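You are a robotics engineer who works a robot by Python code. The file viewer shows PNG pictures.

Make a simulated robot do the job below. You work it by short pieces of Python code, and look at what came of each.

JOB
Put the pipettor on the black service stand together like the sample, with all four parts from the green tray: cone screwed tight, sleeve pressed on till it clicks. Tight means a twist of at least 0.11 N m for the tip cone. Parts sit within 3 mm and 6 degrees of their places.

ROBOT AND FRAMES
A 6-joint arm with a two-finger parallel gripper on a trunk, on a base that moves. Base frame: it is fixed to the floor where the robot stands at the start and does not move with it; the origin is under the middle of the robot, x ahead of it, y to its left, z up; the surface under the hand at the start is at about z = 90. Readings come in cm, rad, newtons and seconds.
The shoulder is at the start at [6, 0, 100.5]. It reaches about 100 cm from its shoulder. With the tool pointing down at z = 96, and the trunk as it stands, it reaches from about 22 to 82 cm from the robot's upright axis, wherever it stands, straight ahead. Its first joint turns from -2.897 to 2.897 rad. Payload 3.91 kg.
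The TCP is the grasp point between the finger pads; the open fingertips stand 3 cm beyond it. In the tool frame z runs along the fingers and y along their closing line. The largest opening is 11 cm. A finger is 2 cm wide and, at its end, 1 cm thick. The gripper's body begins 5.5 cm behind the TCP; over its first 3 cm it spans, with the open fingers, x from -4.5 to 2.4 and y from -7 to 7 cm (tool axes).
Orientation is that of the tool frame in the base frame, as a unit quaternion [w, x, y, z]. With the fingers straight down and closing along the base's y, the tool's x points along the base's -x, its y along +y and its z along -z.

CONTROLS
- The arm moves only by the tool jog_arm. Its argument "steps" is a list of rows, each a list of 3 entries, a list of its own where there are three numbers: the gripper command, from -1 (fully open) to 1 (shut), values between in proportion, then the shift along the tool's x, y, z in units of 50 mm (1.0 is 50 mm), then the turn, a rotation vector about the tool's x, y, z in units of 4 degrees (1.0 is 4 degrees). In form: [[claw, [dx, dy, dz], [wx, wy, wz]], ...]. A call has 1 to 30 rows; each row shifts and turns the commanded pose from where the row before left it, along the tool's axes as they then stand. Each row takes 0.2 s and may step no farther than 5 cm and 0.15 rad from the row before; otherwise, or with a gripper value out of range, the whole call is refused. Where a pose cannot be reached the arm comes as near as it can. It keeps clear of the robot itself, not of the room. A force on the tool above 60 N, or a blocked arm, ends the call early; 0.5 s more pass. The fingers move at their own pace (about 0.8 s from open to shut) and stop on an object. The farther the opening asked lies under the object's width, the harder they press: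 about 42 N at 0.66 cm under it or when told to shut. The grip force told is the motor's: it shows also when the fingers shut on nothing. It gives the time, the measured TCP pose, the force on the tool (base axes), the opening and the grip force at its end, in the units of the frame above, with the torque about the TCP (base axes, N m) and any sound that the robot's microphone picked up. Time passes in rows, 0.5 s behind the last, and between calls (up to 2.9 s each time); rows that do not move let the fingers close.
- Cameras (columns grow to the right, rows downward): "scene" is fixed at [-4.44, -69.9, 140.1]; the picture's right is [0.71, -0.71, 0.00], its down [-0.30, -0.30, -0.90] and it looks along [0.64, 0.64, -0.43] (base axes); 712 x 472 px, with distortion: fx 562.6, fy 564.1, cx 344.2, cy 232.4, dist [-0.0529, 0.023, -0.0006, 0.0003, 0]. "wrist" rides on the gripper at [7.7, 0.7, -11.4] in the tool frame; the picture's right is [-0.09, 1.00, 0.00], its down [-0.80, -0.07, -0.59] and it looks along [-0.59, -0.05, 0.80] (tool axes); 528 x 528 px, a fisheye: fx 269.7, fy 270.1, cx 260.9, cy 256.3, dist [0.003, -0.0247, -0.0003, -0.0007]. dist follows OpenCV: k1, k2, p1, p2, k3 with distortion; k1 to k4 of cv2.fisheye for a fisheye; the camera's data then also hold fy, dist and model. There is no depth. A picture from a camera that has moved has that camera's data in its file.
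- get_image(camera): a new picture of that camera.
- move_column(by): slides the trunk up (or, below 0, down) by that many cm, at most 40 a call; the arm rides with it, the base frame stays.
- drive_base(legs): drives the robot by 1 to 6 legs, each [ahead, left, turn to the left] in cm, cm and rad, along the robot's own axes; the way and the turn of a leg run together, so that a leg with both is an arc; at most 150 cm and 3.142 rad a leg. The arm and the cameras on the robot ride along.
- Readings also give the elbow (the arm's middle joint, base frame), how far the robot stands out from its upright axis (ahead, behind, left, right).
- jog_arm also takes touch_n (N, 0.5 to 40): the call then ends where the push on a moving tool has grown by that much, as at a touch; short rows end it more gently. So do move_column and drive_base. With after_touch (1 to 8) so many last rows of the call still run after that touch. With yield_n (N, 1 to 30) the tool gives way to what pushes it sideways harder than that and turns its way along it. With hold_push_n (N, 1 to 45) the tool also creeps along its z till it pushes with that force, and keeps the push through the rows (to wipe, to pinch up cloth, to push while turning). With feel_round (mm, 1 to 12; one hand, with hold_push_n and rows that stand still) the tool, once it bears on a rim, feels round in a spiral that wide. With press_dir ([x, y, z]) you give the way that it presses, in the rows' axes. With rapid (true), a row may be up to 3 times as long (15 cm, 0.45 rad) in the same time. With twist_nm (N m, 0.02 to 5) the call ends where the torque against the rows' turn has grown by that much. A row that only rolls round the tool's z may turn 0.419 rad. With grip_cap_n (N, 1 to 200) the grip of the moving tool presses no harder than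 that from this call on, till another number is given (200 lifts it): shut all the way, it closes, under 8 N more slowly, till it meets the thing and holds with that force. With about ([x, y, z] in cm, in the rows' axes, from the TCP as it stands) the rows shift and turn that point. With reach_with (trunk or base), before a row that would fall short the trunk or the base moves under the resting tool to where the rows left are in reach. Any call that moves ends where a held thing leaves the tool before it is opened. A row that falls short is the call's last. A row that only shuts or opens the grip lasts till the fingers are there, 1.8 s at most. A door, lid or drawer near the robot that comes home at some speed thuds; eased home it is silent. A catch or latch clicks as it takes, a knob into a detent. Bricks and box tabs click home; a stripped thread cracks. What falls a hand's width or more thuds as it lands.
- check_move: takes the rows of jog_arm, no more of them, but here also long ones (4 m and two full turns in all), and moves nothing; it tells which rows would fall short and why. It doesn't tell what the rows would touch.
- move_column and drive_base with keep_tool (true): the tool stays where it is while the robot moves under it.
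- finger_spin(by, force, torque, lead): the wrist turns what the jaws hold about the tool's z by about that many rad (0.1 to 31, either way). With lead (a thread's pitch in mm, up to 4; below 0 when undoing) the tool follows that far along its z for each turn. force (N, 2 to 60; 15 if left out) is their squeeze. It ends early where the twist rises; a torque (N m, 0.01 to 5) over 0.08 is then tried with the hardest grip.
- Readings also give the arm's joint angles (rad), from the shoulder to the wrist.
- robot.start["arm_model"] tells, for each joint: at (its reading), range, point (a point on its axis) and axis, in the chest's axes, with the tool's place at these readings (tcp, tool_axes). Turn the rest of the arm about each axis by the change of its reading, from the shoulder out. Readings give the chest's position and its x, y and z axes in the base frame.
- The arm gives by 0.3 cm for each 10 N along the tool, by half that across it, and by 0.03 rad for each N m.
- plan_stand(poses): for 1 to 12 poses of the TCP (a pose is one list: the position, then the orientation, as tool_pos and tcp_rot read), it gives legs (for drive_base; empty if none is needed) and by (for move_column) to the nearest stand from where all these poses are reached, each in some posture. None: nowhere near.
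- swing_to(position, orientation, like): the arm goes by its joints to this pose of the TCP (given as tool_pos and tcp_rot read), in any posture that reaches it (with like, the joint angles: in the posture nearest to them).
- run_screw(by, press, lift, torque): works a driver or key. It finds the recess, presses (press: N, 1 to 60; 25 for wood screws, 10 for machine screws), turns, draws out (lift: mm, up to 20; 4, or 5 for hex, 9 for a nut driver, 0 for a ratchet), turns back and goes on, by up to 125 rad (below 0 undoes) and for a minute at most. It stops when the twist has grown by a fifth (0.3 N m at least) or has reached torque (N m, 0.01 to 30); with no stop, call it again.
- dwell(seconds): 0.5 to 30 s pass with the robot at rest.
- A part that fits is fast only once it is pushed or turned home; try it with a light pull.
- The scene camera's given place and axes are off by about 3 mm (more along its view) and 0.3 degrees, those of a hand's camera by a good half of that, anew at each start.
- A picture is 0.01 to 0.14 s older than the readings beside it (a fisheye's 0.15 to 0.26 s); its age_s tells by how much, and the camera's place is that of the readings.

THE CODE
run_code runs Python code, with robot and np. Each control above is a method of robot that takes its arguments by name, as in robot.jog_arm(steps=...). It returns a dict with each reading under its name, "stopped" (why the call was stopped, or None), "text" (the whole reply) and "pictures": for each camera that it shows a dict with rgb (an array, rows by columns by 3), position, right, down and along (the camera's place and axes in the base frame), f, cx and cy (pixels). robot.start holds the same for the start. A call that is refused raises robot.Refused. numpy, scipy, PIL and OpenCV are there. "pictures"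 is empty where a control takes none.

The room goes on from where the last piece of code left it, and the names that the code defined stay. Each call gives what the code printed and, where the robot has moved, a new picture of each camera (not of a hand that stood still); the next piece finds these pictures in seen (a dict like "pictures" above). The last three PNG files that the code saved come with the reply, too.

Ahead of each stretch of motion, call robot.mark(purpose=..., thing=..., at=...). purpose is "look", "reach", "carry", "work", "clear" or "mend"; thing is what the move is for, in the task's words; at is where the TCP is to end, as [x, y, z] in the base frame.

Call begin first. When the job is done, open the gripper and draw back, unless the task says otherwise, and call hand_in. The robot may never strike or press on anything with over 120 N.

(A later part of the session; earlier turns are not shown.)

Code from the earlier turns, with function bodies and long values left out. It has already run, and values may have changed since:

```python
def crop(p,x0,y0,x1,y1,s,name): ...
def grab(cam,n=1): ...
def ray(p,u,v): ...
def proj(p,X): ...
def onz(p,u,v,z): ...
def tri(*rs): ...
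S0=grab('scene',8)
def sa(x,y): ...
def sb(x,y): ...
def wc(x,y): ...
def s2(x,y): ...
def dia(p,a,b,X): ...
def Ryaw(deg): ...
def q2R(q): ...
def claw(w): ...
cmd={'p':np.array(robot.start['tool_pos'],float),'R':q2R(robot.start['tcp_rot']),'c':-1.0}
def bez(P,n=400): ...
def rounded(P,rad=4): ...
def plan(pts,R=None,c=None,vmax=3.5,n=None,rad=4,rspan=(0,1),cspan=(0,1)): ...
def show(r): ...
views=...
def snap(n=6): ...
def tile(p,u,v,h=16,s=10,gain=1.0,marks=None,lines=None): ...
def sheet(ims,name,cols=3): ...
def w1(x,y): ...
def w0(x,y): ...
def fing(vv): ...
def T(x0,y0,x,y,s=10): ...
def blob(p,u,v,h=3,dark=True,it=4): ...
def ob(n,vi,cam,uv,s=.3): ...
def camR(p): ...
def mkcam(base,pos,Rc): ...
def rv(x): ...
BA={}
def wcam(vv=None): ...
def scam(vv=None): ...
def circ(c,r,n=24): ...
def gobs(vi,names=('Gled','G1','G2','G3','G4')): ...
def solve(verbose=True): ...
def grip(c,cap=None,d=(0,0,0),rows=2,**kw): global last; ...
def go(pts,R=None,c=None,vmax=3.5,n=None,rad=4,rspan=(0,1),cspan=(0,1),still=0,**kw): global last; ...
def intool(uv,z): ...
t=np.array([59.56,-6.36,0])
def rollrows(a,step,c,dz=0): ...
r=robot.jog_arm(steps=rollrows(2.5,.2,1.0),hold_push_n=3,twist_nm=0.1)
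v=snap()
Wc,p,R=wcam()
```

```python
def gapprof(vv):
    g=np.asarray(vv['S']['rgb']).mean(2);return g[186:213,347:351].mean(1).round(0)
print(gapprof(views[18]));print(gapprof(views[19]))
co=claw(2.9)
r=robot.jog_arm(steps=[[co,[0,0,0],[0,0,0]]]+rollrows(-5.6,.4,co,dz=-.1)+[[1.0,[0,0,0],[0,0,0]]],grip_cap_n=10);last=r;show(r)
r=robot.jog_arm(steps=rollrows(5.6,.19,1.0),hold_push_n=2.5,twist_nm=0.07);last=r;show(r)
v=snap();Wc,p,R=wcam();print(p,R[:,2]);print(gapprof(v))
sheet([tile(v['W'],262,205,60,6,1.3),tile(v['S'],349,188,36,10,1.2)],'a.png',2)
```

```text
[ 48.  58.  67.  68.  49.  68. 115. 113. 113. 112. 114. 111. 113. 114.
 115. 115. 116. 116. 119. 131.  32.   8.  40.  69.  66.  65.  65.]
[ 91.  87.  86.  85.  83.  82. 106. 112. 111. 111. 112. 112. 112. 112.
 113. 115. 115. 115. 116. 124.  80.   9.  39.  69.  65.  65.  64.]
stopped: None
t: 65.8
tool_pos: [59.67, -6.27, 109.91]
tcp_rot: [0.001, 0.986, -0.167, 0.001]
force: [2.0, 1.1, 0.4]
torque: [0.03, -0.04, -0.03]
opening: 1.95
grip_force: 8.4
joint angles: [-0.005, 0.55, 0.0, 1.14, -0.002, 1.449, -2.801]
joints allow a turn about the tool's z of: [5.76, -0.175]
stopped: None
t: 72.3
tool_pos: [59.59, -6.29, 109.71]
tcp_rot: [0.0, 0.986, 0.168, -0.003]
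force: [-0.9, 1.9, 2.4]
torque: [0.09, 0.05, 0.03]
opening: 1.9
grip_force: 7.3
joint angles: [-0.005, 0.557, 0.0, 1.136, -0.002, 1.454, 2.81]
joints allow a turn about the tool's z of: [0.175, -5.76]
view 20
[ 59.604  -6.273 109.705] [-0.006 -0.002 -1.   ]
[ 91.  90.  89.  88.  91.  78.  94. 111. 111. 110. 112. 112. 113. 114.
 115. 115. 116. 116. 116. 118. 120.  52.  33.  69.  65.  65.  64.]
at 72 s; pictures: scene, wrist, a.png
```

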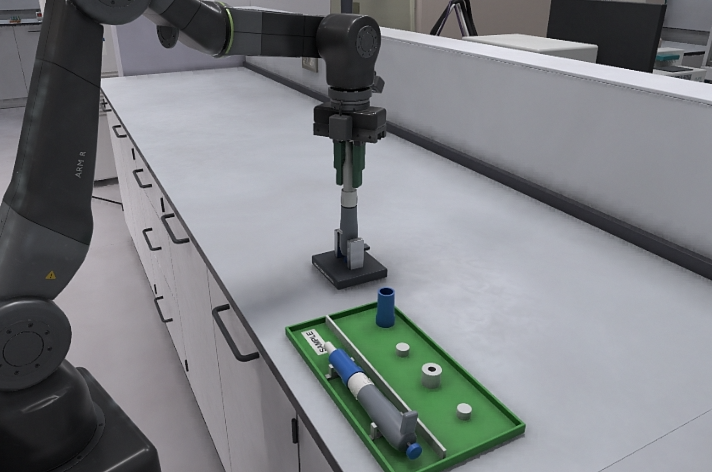

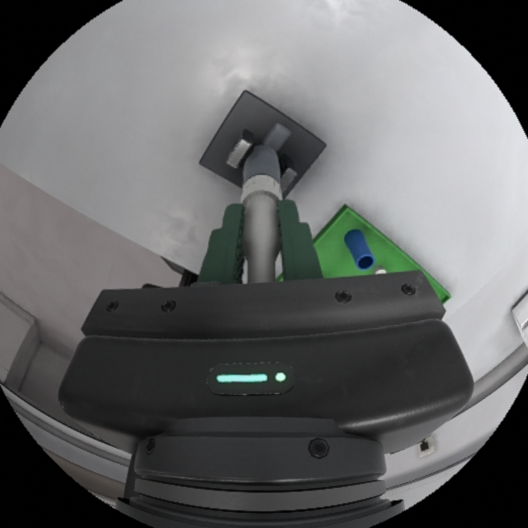

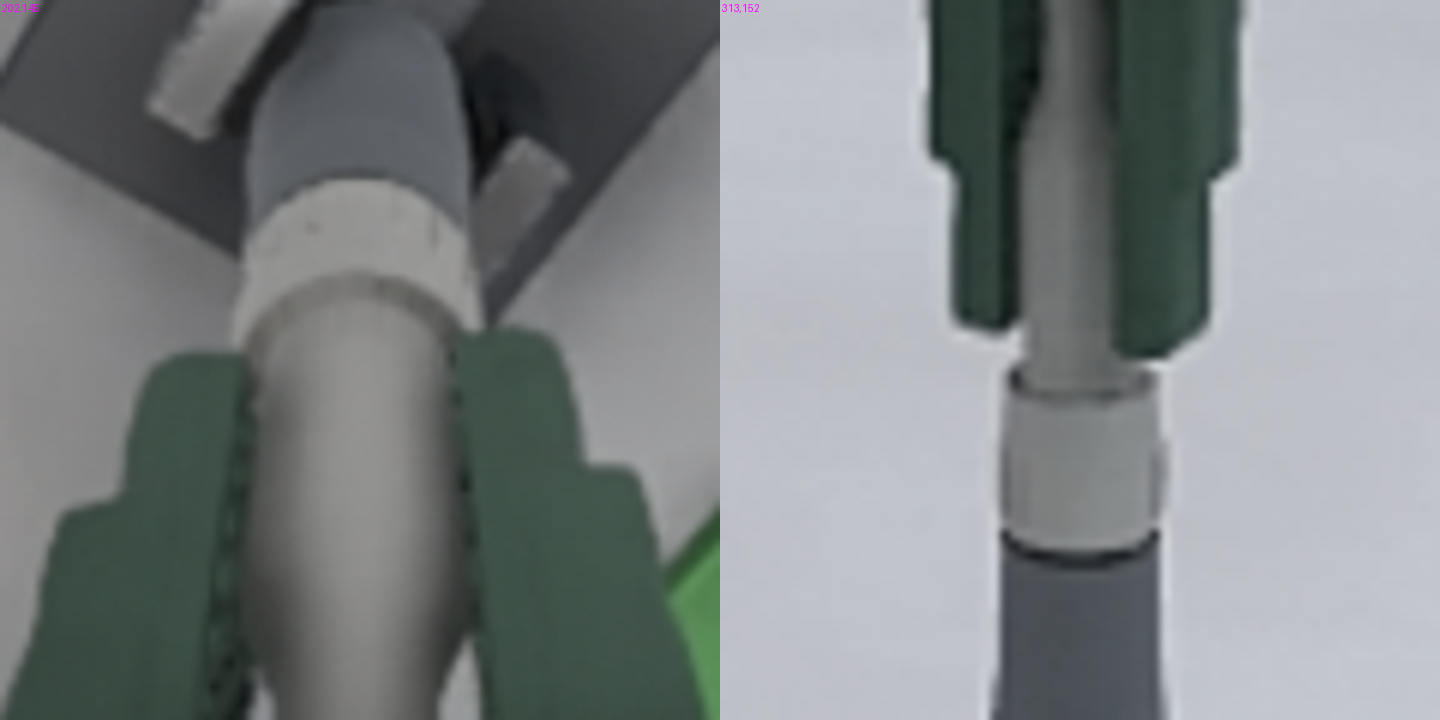

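```python
r=robot.jog_arm(steps=[[co,[0,0,0],[0,0,0]]]+rollrows(-5.6,.4,co,dz=-.07)+[[1.0,[0,0,0],[0,0,0]]],grip_cap_n=12);last=r;show(r)
r=robot.jog_arm(steps=rollrows(5.6,.19,1.0),hold_push_n=2.5,twist_nm=0.07);last=r;show(r)
v=snap();Wc,p,R=wcam();print(p,R[:,2]);print(gapprof(v))
sheet([tile(v['W'],262,205,60,6,1.3),tile(v['S'],349,188,36,10,1.2)],'a.png',2)
```

```text
stopped: None
t: 77.2
tool_pos: [59.62, -6.32, 109.72]
tcp_rot: [0.0, 0.985, -0.17, 0.001]
force: [3.8, 3.4, 0.4]
torque: [0.01, -0.02, -0.02]
opening: 1.97
grip_force: 8.5
joint angles: [-0.003, 0.552, 0.0, 1.143, 0.0, 1.443, -2.796]
joints allow a turn about the tool's z of: [5.76, -0.175]
stopped: None
t: 83.6
tool_pos: [59.65, -6.17, 109.67]
tcp_rot: [0.0, 0.985, 0.171, -0.001]
force: [1.0, 3.3, 1.6]
torque: [0.0, 0.01, 0.04]
opening: 1.97
grip_force: 8.5
joint angles: [-0.003, 0.557, 0.0, 1.14, 0.0, 1.449, 2.803]
joints allow a turn about the tool's z of: [0.175, -5.76]
view 21
[ 59.653  -6.244 109.632] [-0.002  0.    -1.   ]
[ 94.  93.  93.  88.  91.  93.  52.  92. 113. 110. 111. 111. 111. 109.
 114. 114. 115. 115. 115. 115. 119.  98.  45.  66.  64.  64.  64.]
at 84 s; pictures: scene, wrist, a.png
```

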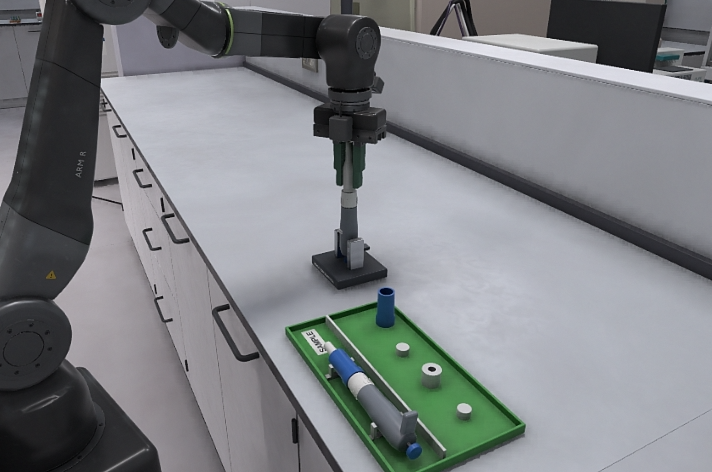

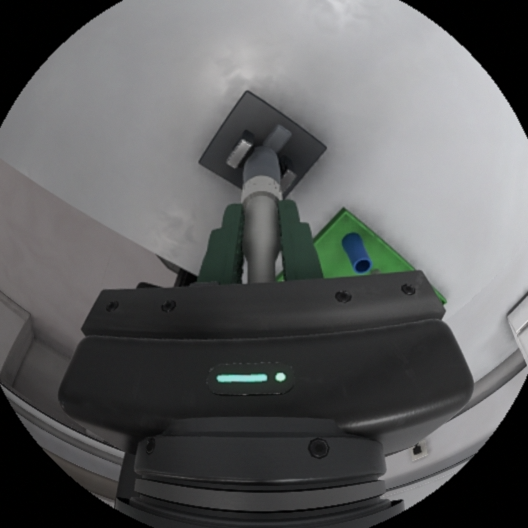

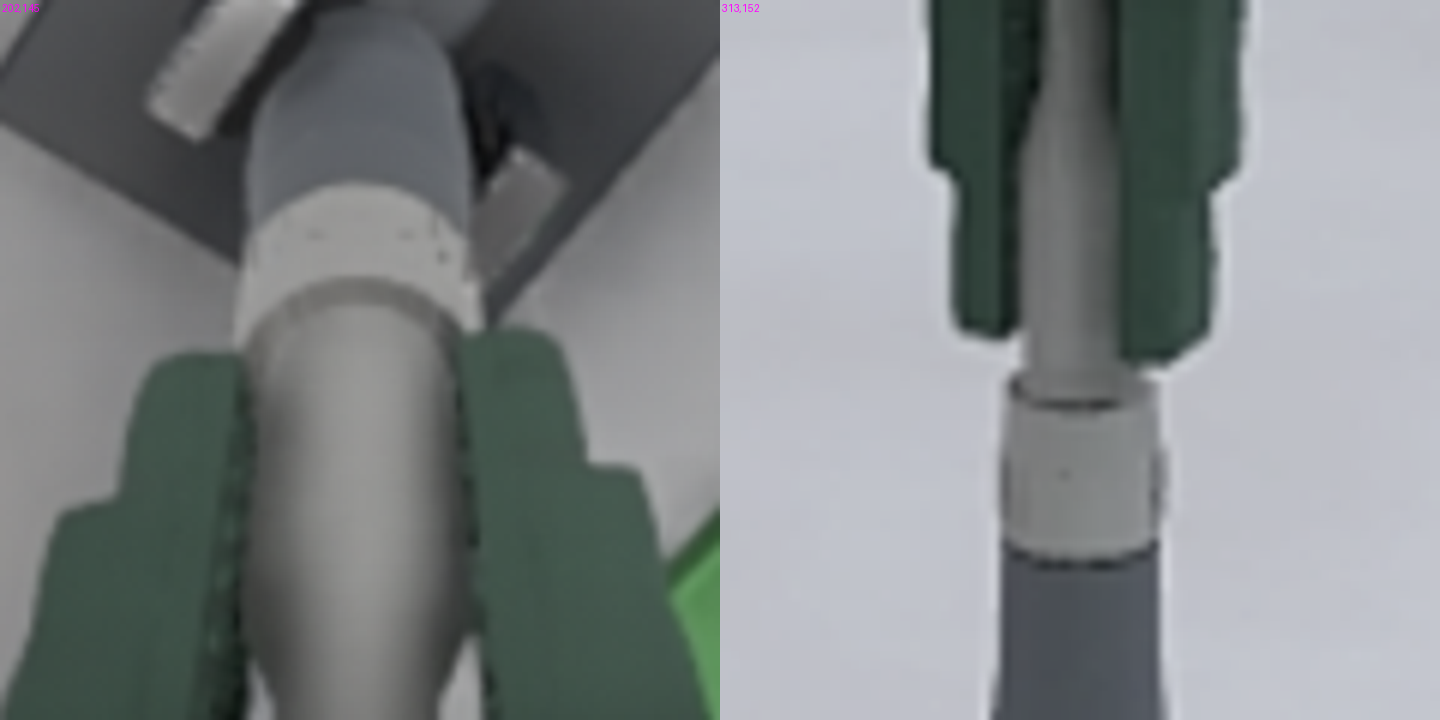

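```python
Rn=q2R(last['tcp_rot']);back=rollrows(-5.6,.4,co,dz=-.07)
back[0]=[co,(np.array(back[0][1])+Rn.T@np.array([.04,.06,0])/5).tolist(),back[0][2]]
r=robot.jog_arm(steps=[[co,[0,0,0],[0,0,0]]]+back+[[1.0,[0,0,0],[0,0,0]]],grip_cap_n=16);last=r;show(r)
r=robot.jog_arm(steps=rollrows(4.5,.15,1.0),hold_push_n=2.5,twist_nm=0.07);last=r;show(r)
v=snap();Wc,p,R=wcam();print(p,R[:,2]);print(gapprof(v))
sheet([tile(v['W'],262,205,60,6,1.3),tile(v['S'],349,188,36,10,1.2)],'a.png',2)
```

```text
stopped: None
t: 88.6
tool_pos: [59.69, -6.21, 109.72]
tcp_rot: [0.002, 0.986, -0.169, 0.0]
force: [3.0, 1.7, 0.2]
torque: [0.01, -0.04, 0.0]
opening: 1.97
grip_force: 15.7
joint angles: [-0.005, 0.553, 0.0, 1.143, -0.003, 1.443, -2.794]
joints allow a turn about the tool's z of: [5.76, -0.175]
stopped: None
t: 95.0
tool_pos: [59.59, -6.09, 109.63]
tcp_rot: [-0.001, 0.751, 0.66, -0.001]
force: [-2.1, 6.2, 2.5]
torque: [-0.02, -0.02, 0.01]
opening: 1.98
grip_force: 16.2
joint angles: [-0.005, 0.557, 0.0, 1.141, 0.0, 1.445, 1.703]
joints allow a turn about the tool's z of: [1.222, -4.712]
view 22
[ 59.645  -6.166 109.613] [-0.004 -0.    -1.   ]
[ 81.  85.  86.  87.  86.  86.  84.  68. 115. 114. 113. 112. 112. 112.
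 114. 114. 114. 115. 115. 115. 115. 118.  92.  61.  65.  65.  65.]
at 95 s; pictures: scene, wrist, a.png
```

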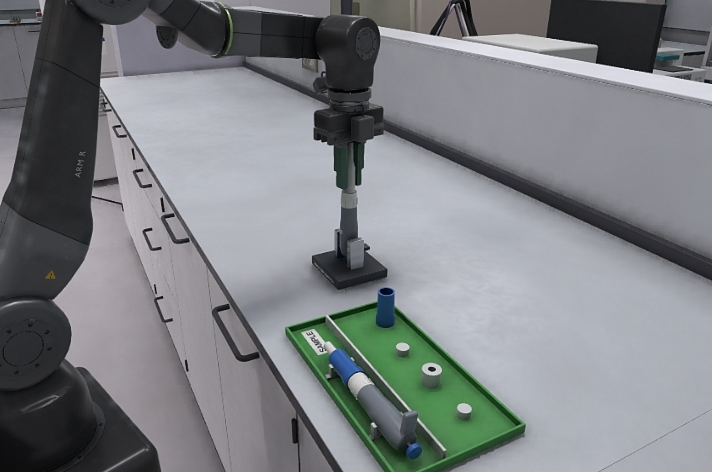

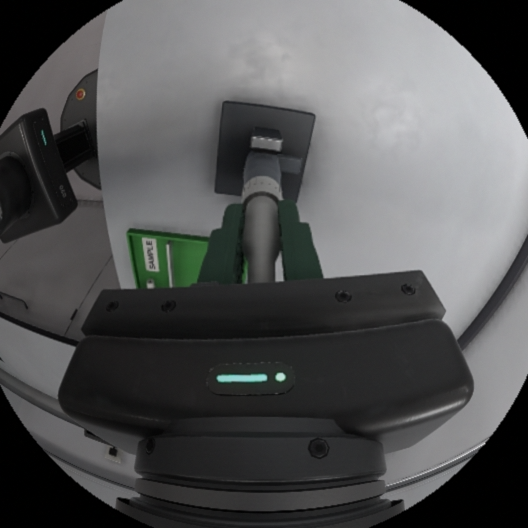

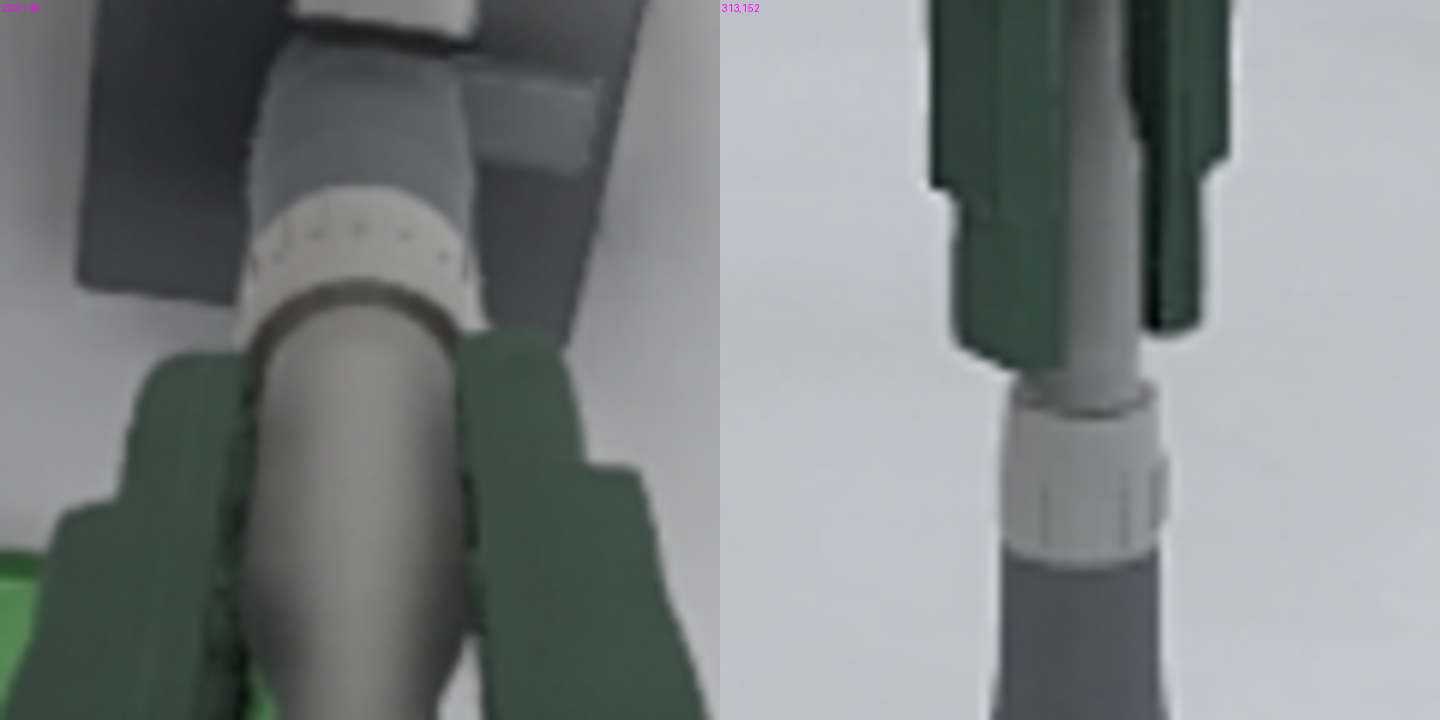

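```python
Rn=q2R(last['tcp_rot']);rows=rollrows(1.14,.06,1.0,dz=.025)
rows[0]=[1.0,(np.array(rows[0][1])+Rn.T@np.array([0,.07,0])/5).tolist(),rows[0][2]]
r=robot.jog_arm(steps=rows,twist_nm=0.12,grip_cap_n=25);last=r;show(r)
v=snap();Wc,p,R=wcam();print(p,R[:,2]);print(gapprof(v))
sheet([tile(v['W'],262,205,60,6,1.3),tile(v['S'],349,188,36,10,1.2)],'a.png',2)
```

```text
stopped: stopped in row 14: the torque grew by the amount asked; the commanded pose is now the measured one
t: 99.0
tool_pos: [59.53, -6.24, 109.71]
tcp_rot: [0.001, 0.937, 0.35, -0.002]
force: [-1.9, 2.4, 3.3]
torque: [0.0, -0.05, -0.11]
opening: 1.93
grip_force: 23.1
joint angles: [-0.005, 0.557, 0.0, 1.143, -0.003, 1.445, 2.433]
joints allow a turn about the tool's z of: [0.524, -5.411]
stopped in row 14: the torque grew by the amount asked; the commanded pose is now the measured one
view 23
[ 59.571  -6.286 109.631] [-0.005 -0.003 -1.   ]
[ 99. 101. 100.  94.  94.  95.  94.  68. 114. 113. 113. 112. 112. 111.
 113. 113. 115. 116. 115. 115. 116. 120.  93.  61.  65.  65.  65.]
at 99 s; pictures: scene, wrist, a.png
```

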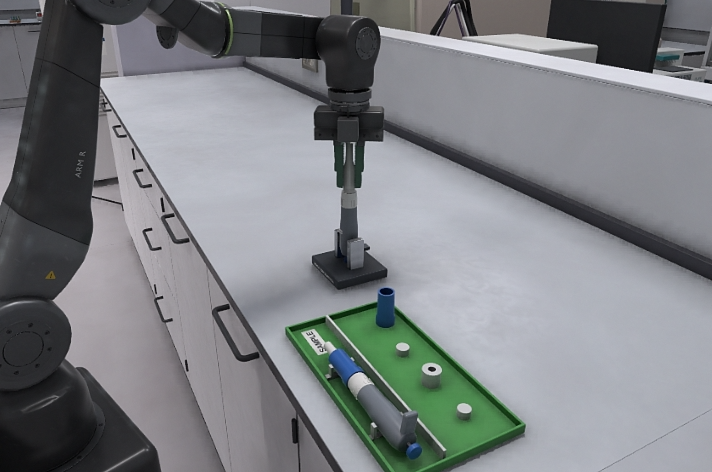

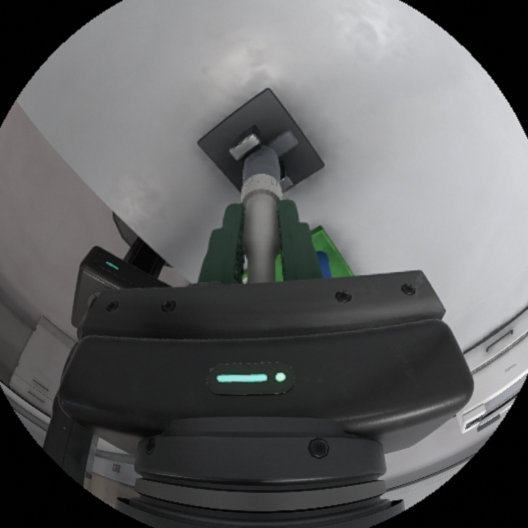

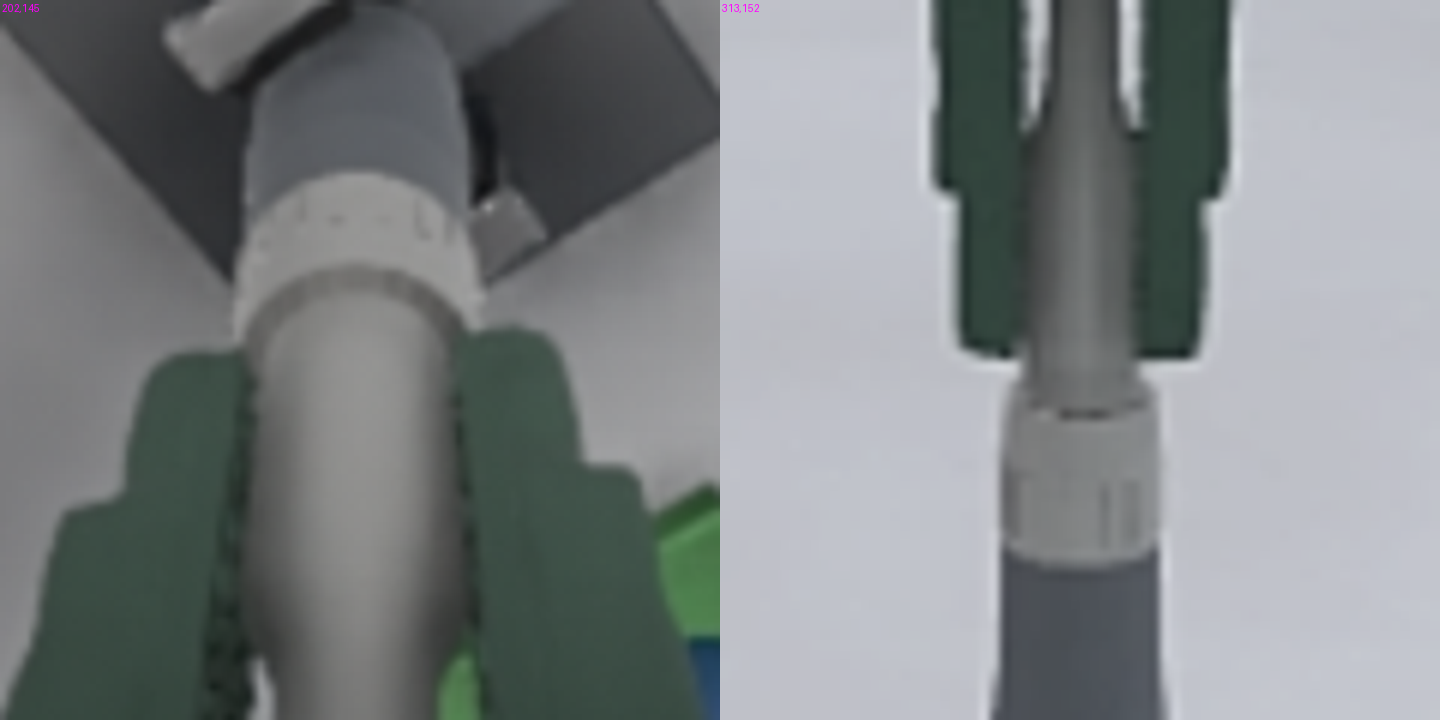

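```python
tot=0;step=.006;tz=last['torque'][2]
for i in range(8):
    r=robot.jog_arm(steps=rollrows(step,.02,1.0));last=r;tot+=step
    dt=r['torque'][2]-tz;tz=r['torque'][2]
    print(round(tot,3),r['joint angles'][6],r['torque'],r['force'],r['grip_force'],[l for l in r['text'].split('\n') if 'sound' in l or 'heard' in l])
    if tz>=.155 or r['stopped']: break
    k=max(dt/step,1.0);step=float(np.clip((.18-tz)/k,.003,min(.03,step*2)))
```

```text
0.006 2.435 [0.04, -0.04, 0.02] [-1.3, 1.1, 0.8] 22.9 []
0.013 2.44 [-0.03, -0.02, 0.13] [-2.0, -0.5, -0.2] 23.2 []
0.017 2.44 [0.01, -0.13, 0.12] [-2.9, 2.7, 0.3] 23.3 []
0.023 2.445 [0.01, -0.02, 0.15] [-1.6, 2.0, 1.3] 23.2 []
0.03 2.45 [0.01, -0.01, 0.15] [-1.8, 2.3, 2.0] 23.2 []
0.044 2.464 [0.01, -0.02, 0.15] [0.6, 1.6, 2.1] 22.7 []
0.07 2.492 [-0.01, -0.03, 0.18] [-1.6, 2.4, 3.0] 22.9 []
at 102 s; pictures: scene, wrist
```

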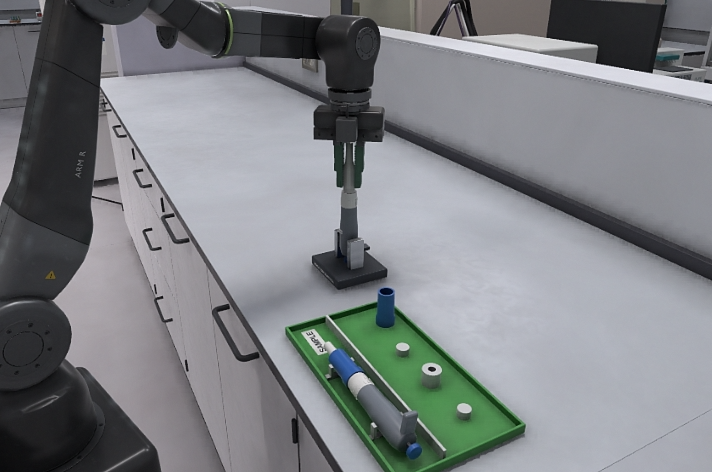

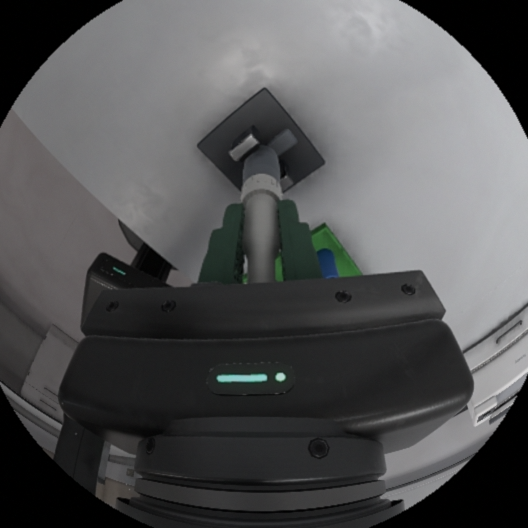

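```python
print(last['text'])
v=snap()
sheet([tile(S0,350,240,55,6,1.3),tile(v['S'],350,240,55,6,1.3)],'a.png',2)
sheet([tile(views[23]['W'],262,170,55,6,1.3),tile(v['W'],262,170,55,6,1.3)],'b.png',2)
```

```text
t: 101.6
tool_pos: [59.52, -6.24, 109.71]
tcp_rot: [0.001, 0.947, 0.321, -0.002]
force: [-1.6, 2.4, 3.0]
torque: [-0.01, -0.03, 0.18]
opening: 1.93
grip_force: 22.9
joint angles: [-0.005, 0.557, 0.0, 1.143, -0.003, 1.445, 2.492]
elbow: [24.41, -0.04, 139.53]
joints allow a turn about the tool's z of: [0.524, -5.411]
trunk travel left (down, up): [-42.0, 12.0]
robot x, y, heading: [0.02, -0.0, -0.002]
stands out: [68.9, 28.0, 28.0, 28.0]
chest position: [0.12, -0.1, 100.44]
chest axes: [[1.0, 0.0001, -0.0009], [-0.0001, 1.0, -0.0002], [0.0009, 0.0002, 1.0]]
view 24
at 102 s; pictures: a.png, b.png
```

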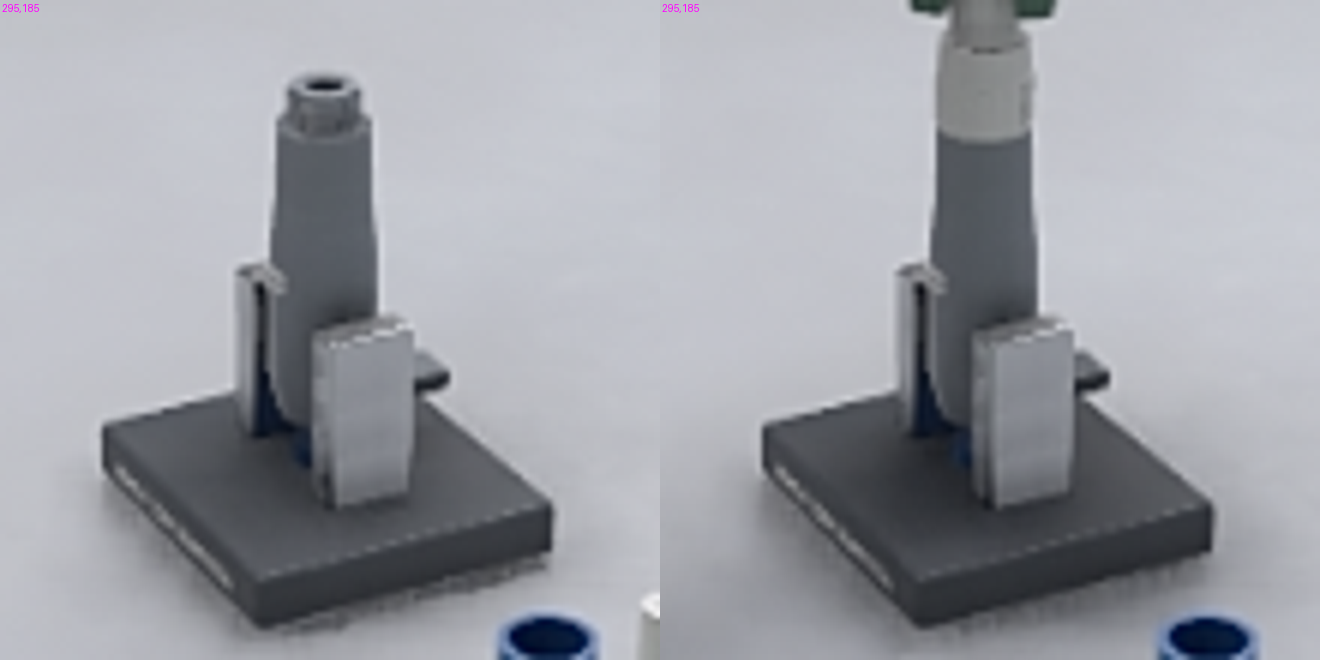

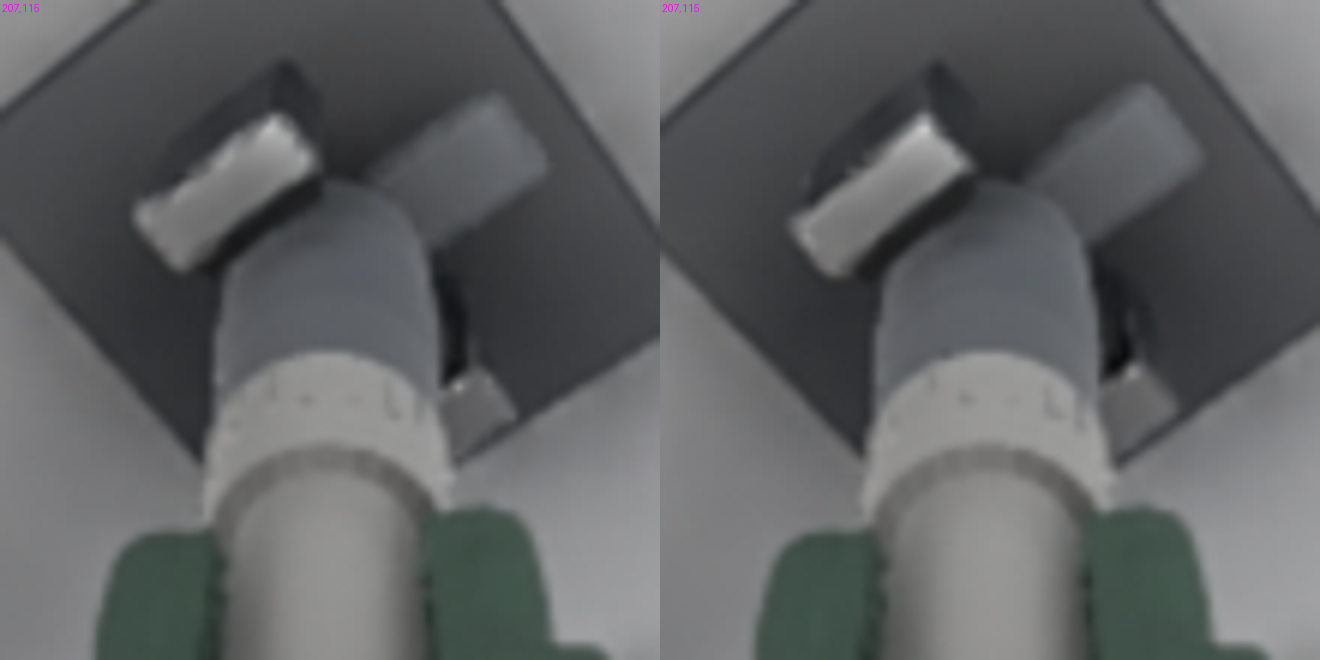

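```python
robot.mark(purpose='clear',thing='tip cone',at=[59.6,-6.3,119])
cmd['R']=q2R(last['tcp_rot'])
r=grip(claw(4.2),rows=1)
Rn=q2R(last['tcp_rot']);yaw=np.degrees(np.arctan2(-Rn[0,1],Rn[1,1]));print(yaw)
cmd.update(p=np.array([59.6,-6.3,109.6]),R=Ryaw(yaw));p0=cmd['p'].copy();X=BA['X'];s=X['sleeve']
robot.mark(purpose='reach',thing='blue sleeve',at=[s[0],s[1],100])
r=go([[p0[0],p0[1],122.5],[s[0],s[1],117],[s[0],s[1],100]],R=Ryaw(-17),n=24,rad=4.5,rspan=(.05,.92))
v=snap();Wc,p,R=wcam();print(p,R[:,2])
sheet([tile(v['W'],262,205,45,8,1.3,proj(Wc,np.vstack([circ(s,1.27)]))),tile(v['S'],386,290,45,8,1.2)],'a.png',2)
sheet([tile(Wc,*proj(Wc,X[k])[0],16,10,1.3,proj(Wc,X[k])) for k in ('white','trayc')],'b.png',3)
org={k:np.round(proj(Wc,X[k])[0]).astype(int)-16 for k in('white','trayc')}
```

```text
stopped: None
t: 102.4
tool_pos: [59.7, -6.42, 109.33]
tcp_rot: [0.001, 0.948, 0.319, -0.003]
force: [0.4, -0.1, -0.1]
mean force: [-1.14, 1.39, 1.12]
torque: [-0.01, -0.01, 0.0]
opening: 4.17
grip_force: 0.2
joint angles: [-0.003, 0.559, 0.0, 1.141, -0.003, 1.445, 2.496]
joints allow a turn about the tool's z of: [0.524, -5.411]
-142.80404767831487
stopped: None
t: 107.6
tool_pos: [51.59, -22.27, 100.03]
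tcp_rot: [-0.003, 0.149, 0.989, -0.003]
force: [0.3, -0.4, 1.2]
torque: [-0.01, 0.0, -0.03]
opening: 4.17
grip_force: 0.1
joint angles: [0.323, 0.574, 0.0, 1.403, -0.009, 1.166, -0.019]
joints allow a turn about the tool's z of: [2.967, -2.967]
cmd [ 51.645 -22.203 100.   ] rot err deg [-0.289  0.391 -0.135]
view 25
[ 51.601 -22.296 100.011] [-0.006 -0.005 -1.   ]
at 108 s; pictures: scene, wrist, a.png, b.png
```

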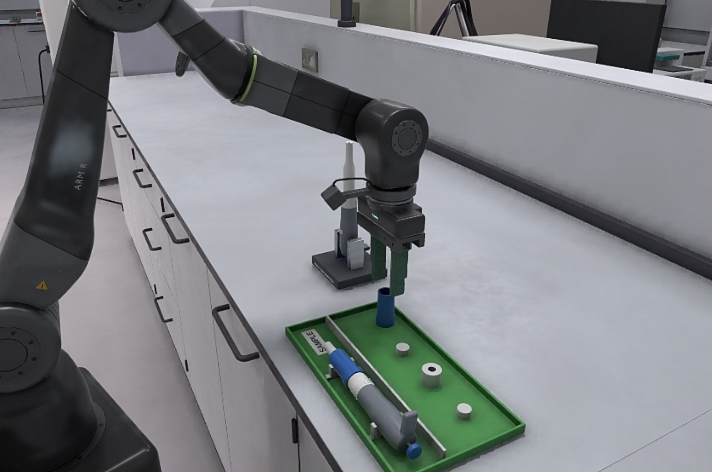

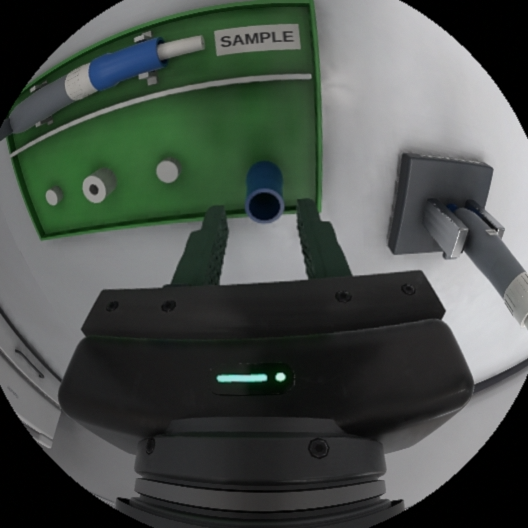

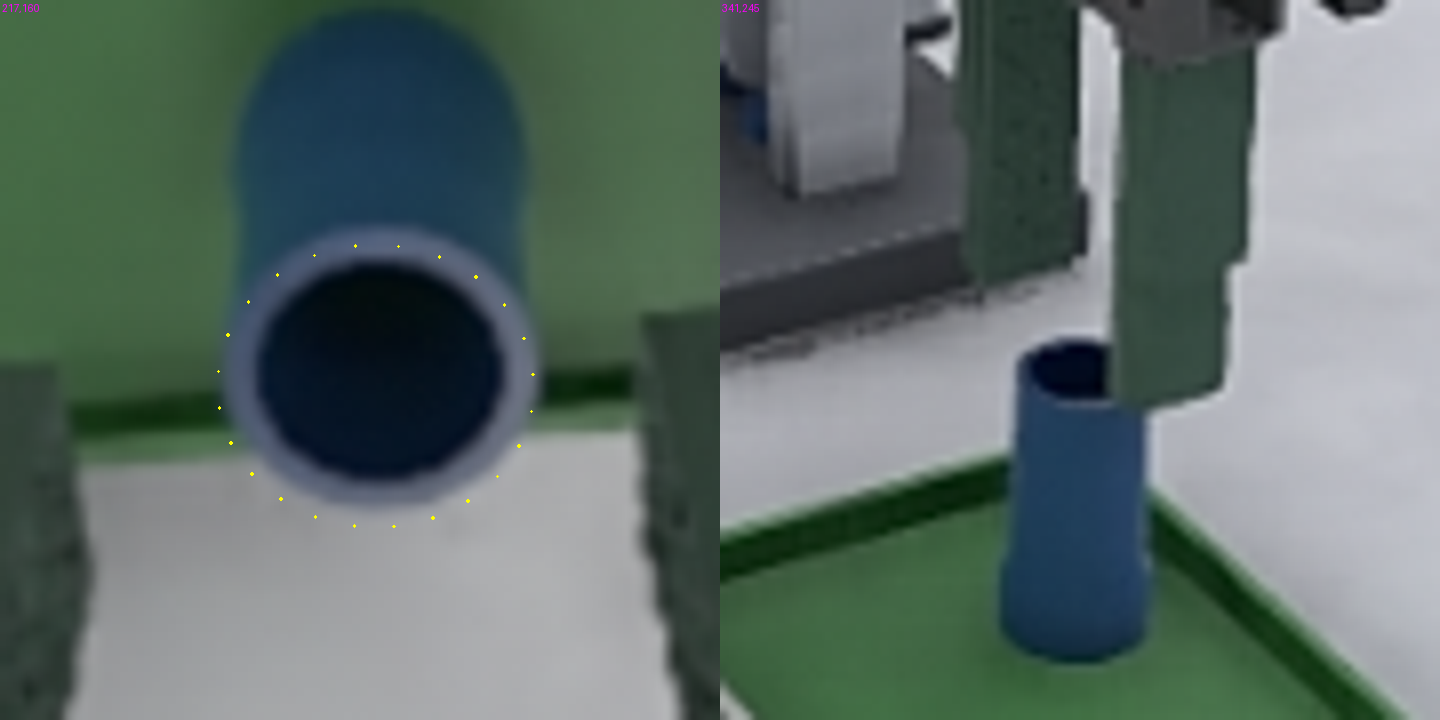

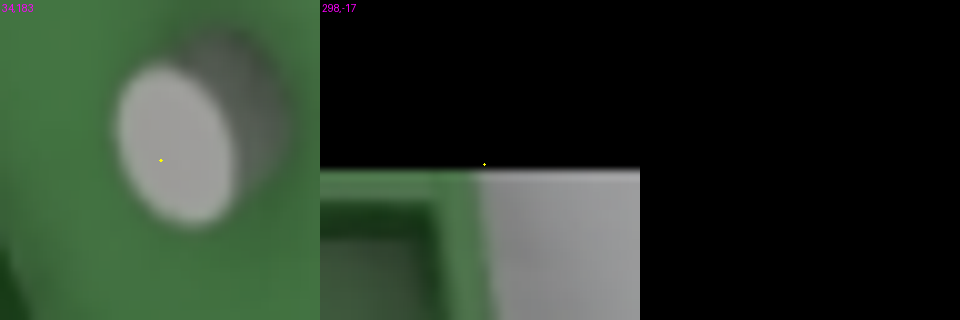

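```python
ob('sleeve',25,'W',T(217,160,381,371,8),.3);ob('white',25,'W',T(*org['white'],175,145),.3);gobs(25);solve()
p,R=BA['P'][25];X=BA['X'];s=X['sleeve'];print(s-p,R.T@(s-p))
assert np.linalg.norm((s-p)[:2])<.4
cmd.update(p=p.copy(),R=R.copy());t=np.array([s[0],s[1],95.8])
robot.mark(purpose='reach',thing='blue sleeve',at=t.tolist())
r=go([t],R=Ryaw(-17),vmax=1.5)
v=snap();Wc,p,R=wcam();print(p,R[:,2])
sheet([tile(v['W'],262,225,50,7,1.3,proj(Wc,np.vstack([circ(p+R@[0,0,p[2]-s[2]],1.27),circ(p+R@[0,0,p[2]-90.4],1.49)]))),tile(v['S'],386,290,44,8,1.2)],'a.png',2)
```

```text
G1 [ 1.76 -4.28]
G2 [ 0.96 -1.65]
G3 [0.46 0.13]
G4 [0.61 0.13]
cost 87.4699477803638 scene [0.238 0.313 0.157] [-0.02   0.094  0.268] mount [  7.7     0.747 -11.548] [ 0.255 -0.08  -0.024] [0.04  0.03  0.061] fg [0.952 0.075 3.017]
Gstem [ 0.121 -0.019  7.89 ] [0.068 0.047 0.107]
body [ 59.549  -6.366 104.13 ] [0.054 0.043 0.078]
cone [ 47.531 -29.057 101.589] [0.036 0.029 0.067]
piston [ 45.469 -35.748  97.768] [0.05  0.034 0.095]
ptop [ 59.475  -6.382 108.657] [0.058 0.049 0.085]
ring [ 45.44  -43.03   91.204] [0.043 0.036 0.082]
sleeve [ 51.602 -22.195  95.948] [0.039 0.031 0.068]
trayc [ 38.95  -13.255  91.241] [0.071 0.071 0.113]
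trayc2 [ 46.38  -49.147  91.312] [0.089 0.073 0.125]
white [ 43.355 -42.427  91.457] [0.038 0.036 0.079]
pose 23 [ 59.573  -6.274 109.643] zaxis [-0.006 -0.003 -1.   ]
pose 24 [ 59.555  -6.244 109.605] zaxis [-0.004 -0.004 -1.   ]
pose 25 [ 51.645 -22.369 100.074] zaxis [-0.005 -0.007 -1.   ]
big: [('sleeve', 10, 'W', [-0.64, 0.04])]
[-0.043  0.175 -4.126] [0.083 0.19  4.125]
stopped: None
t: 108.9
tool_pos: [51.59, -22.08, 95.84]
tcp_rot: [0.0, 0.15, 0.989, -0.001]
force: [0.8, -0.3, 0.0]
torque: [0.0, -0.01, 0.02]
opening: 4.17
grip_force: 0.0
joint angles: [0.319, 0.625, 0.0, 1.456, 0.0, 1.058, -0.019]
joints allow a turn about the tool's z of: [2.967, -2.967]
cmd [ 51.602 -22.195  95.8  ] rot err deg [-0.113  0.017 -0.248]
view 26
[ 51.571 -22.088  95.798] [ 0.    -0.001 -1.   ]
at 109 s; pictures: scene, wrist, a.png
```

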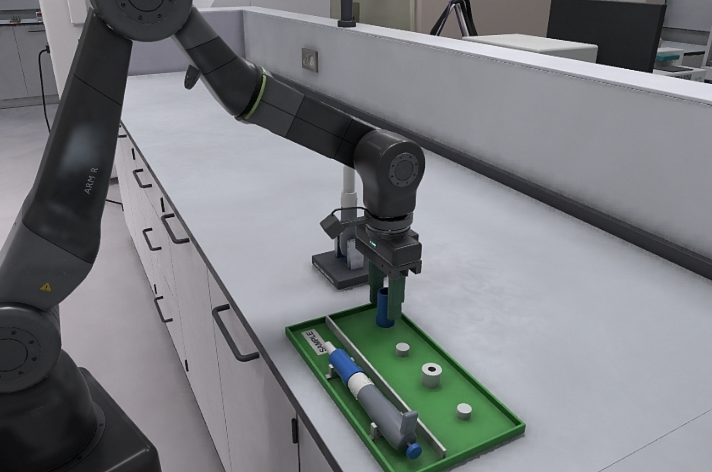

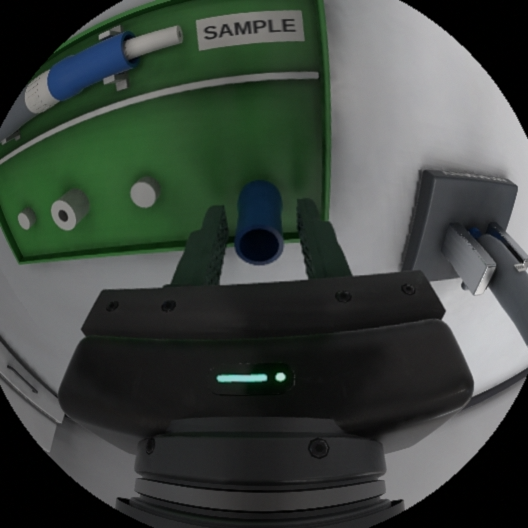

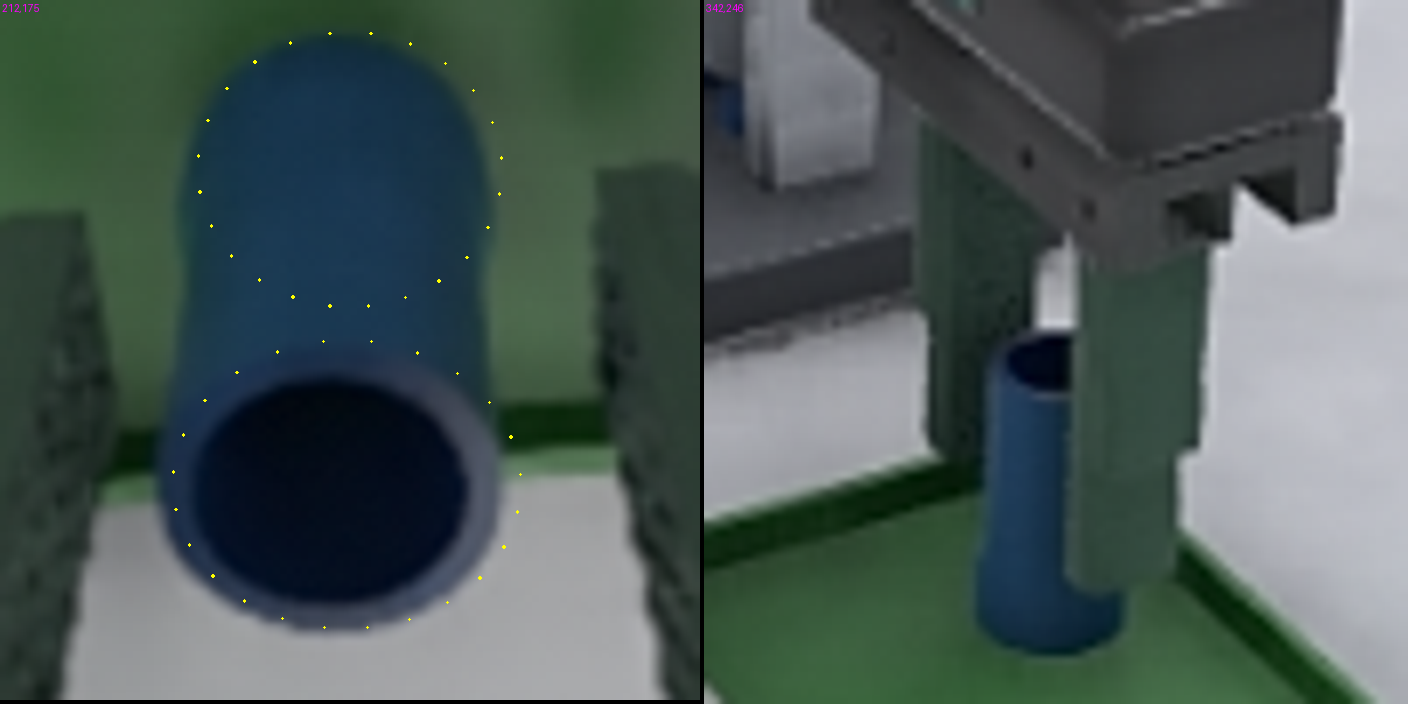

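```python
cmd['p']=np.array([51.6,-22.09,95.8])
r=grip(1.0,cap=32,d=(-0.02,-0.10,0),rows=3)
v=snap();Wc,p,R=wcam();print(p,R[:,2])
sheet([tile(v['W'],262,225,50,7,1.3,proj(Wc,np.vstack([circ(p+R@[0,0,-.15],1.27),circ(p+R@[0,0,5.4],1.49)]))),tile(v['S'],386,290,44,8,1.2)],'a.png',2)
```

```text
stopped: None
t: 109.9
tool_pos: [51.53, -22.03, 95.83]
tcp_rot: [-0.001, 0.15, 0.989, 0.0]
force: [0.7, 0.8, 0.4]
mean force: [0.08, 0.05, 0.25]
torque: [0.01, 0.02, -0.01]
opening: 2.53
grip_force: 29.9
joint angles: [0.323, 0.627, 0.0, 1.452, 0.0, 1.065, -0.023]
joints allow a turn about the tool's z of: [2.967, -2.967]
view 27
[ 51.583 -22.115  95.841] [-0.002  0.002 -1.   ]
at 110 s; pictures: scene, wrist, a.png
```

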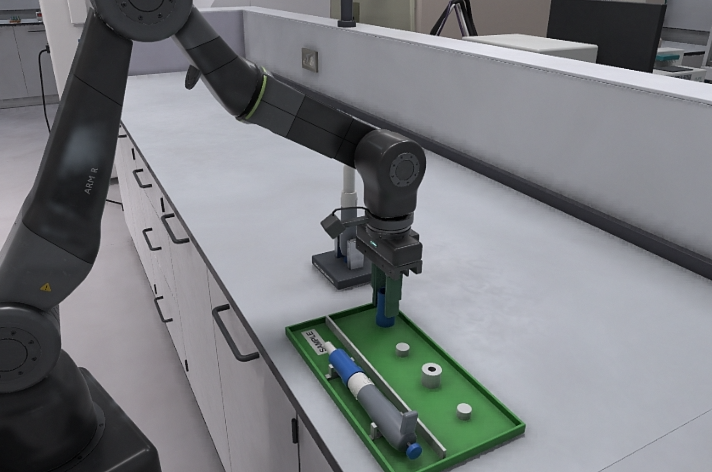

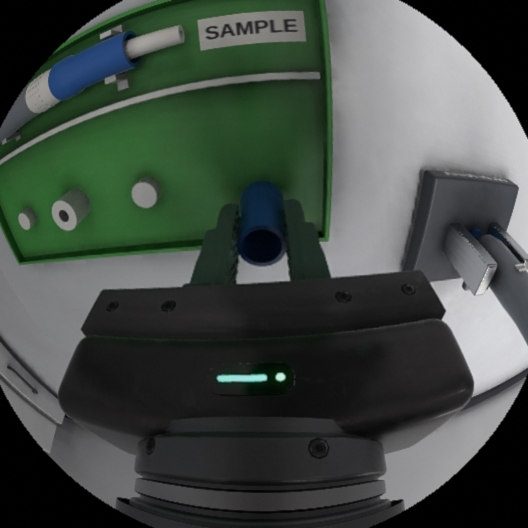

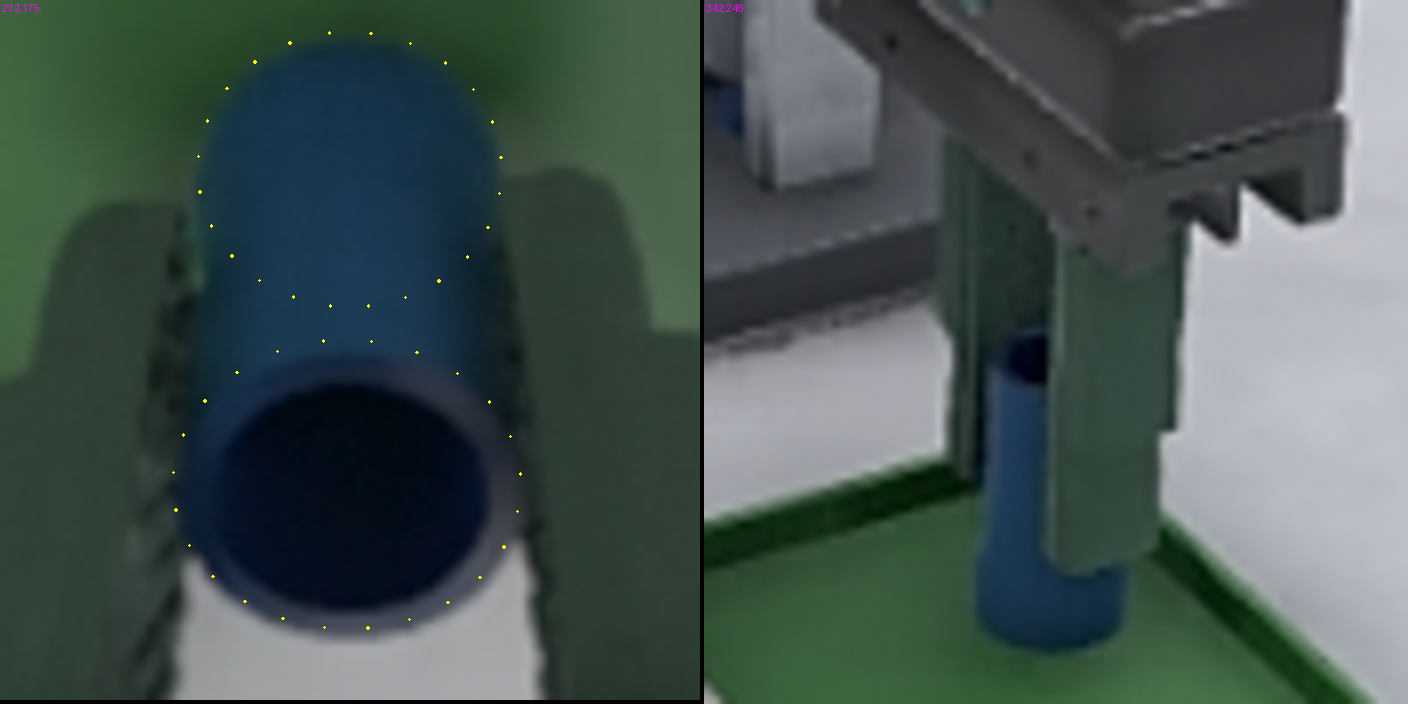

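```python
robot.mark(purpose='carry',thing='blue sleeve',at=[59.5,-6.3,120.8])
cmd['p']=np.array([51.57,-22.15,95.82]);p0=cmd['p'].copy()
r=go([[p0[0],p0[1],122],[59.5,-6.31,125],[59.5,-6.31,120.8]],vmax=3.0,rad=6)
v=snap();Wc,p,R=wcam();print(p,R[:,2]);X=BA['X'];b=X['body']
sheet([tile(v['W'],262,205,60,6,1.3,proj(Wc,np.vstack([circ(p+R@[-.09,0,5.4],1.49),circ([b[0],b[1],103.1],1.42)]))),tile(v['S'],349,150,45,8,1.2)],'a.png',2)
```

```text
stopped: None
t: 114.0
tool_pos: [59.48, -6.35, 120.84]
tcp_rot: [-0.002, 0.15, 0.989, 0.001]
force: [0.7, -0.2, -0.4]
torque: [0.01, 0.03, 0.01]
opening: 2.53
grip_force: 29.6
joint angles: [-0.002, 0.52, 0.0, 0.881, 0.002, 1.742, 0.302]
joints allow a turn about the tool's z of: [2.618, -3.316]
cmd [ 59.5   -6.31 120.8 ] rot err deg [ 0.147  0.21  -0.248]
view 28
[ 59.468  -6.326 120.876] [-0.003  0.003 -1.   ]
at 114 s; pictures: scene, wrist, a.png
```

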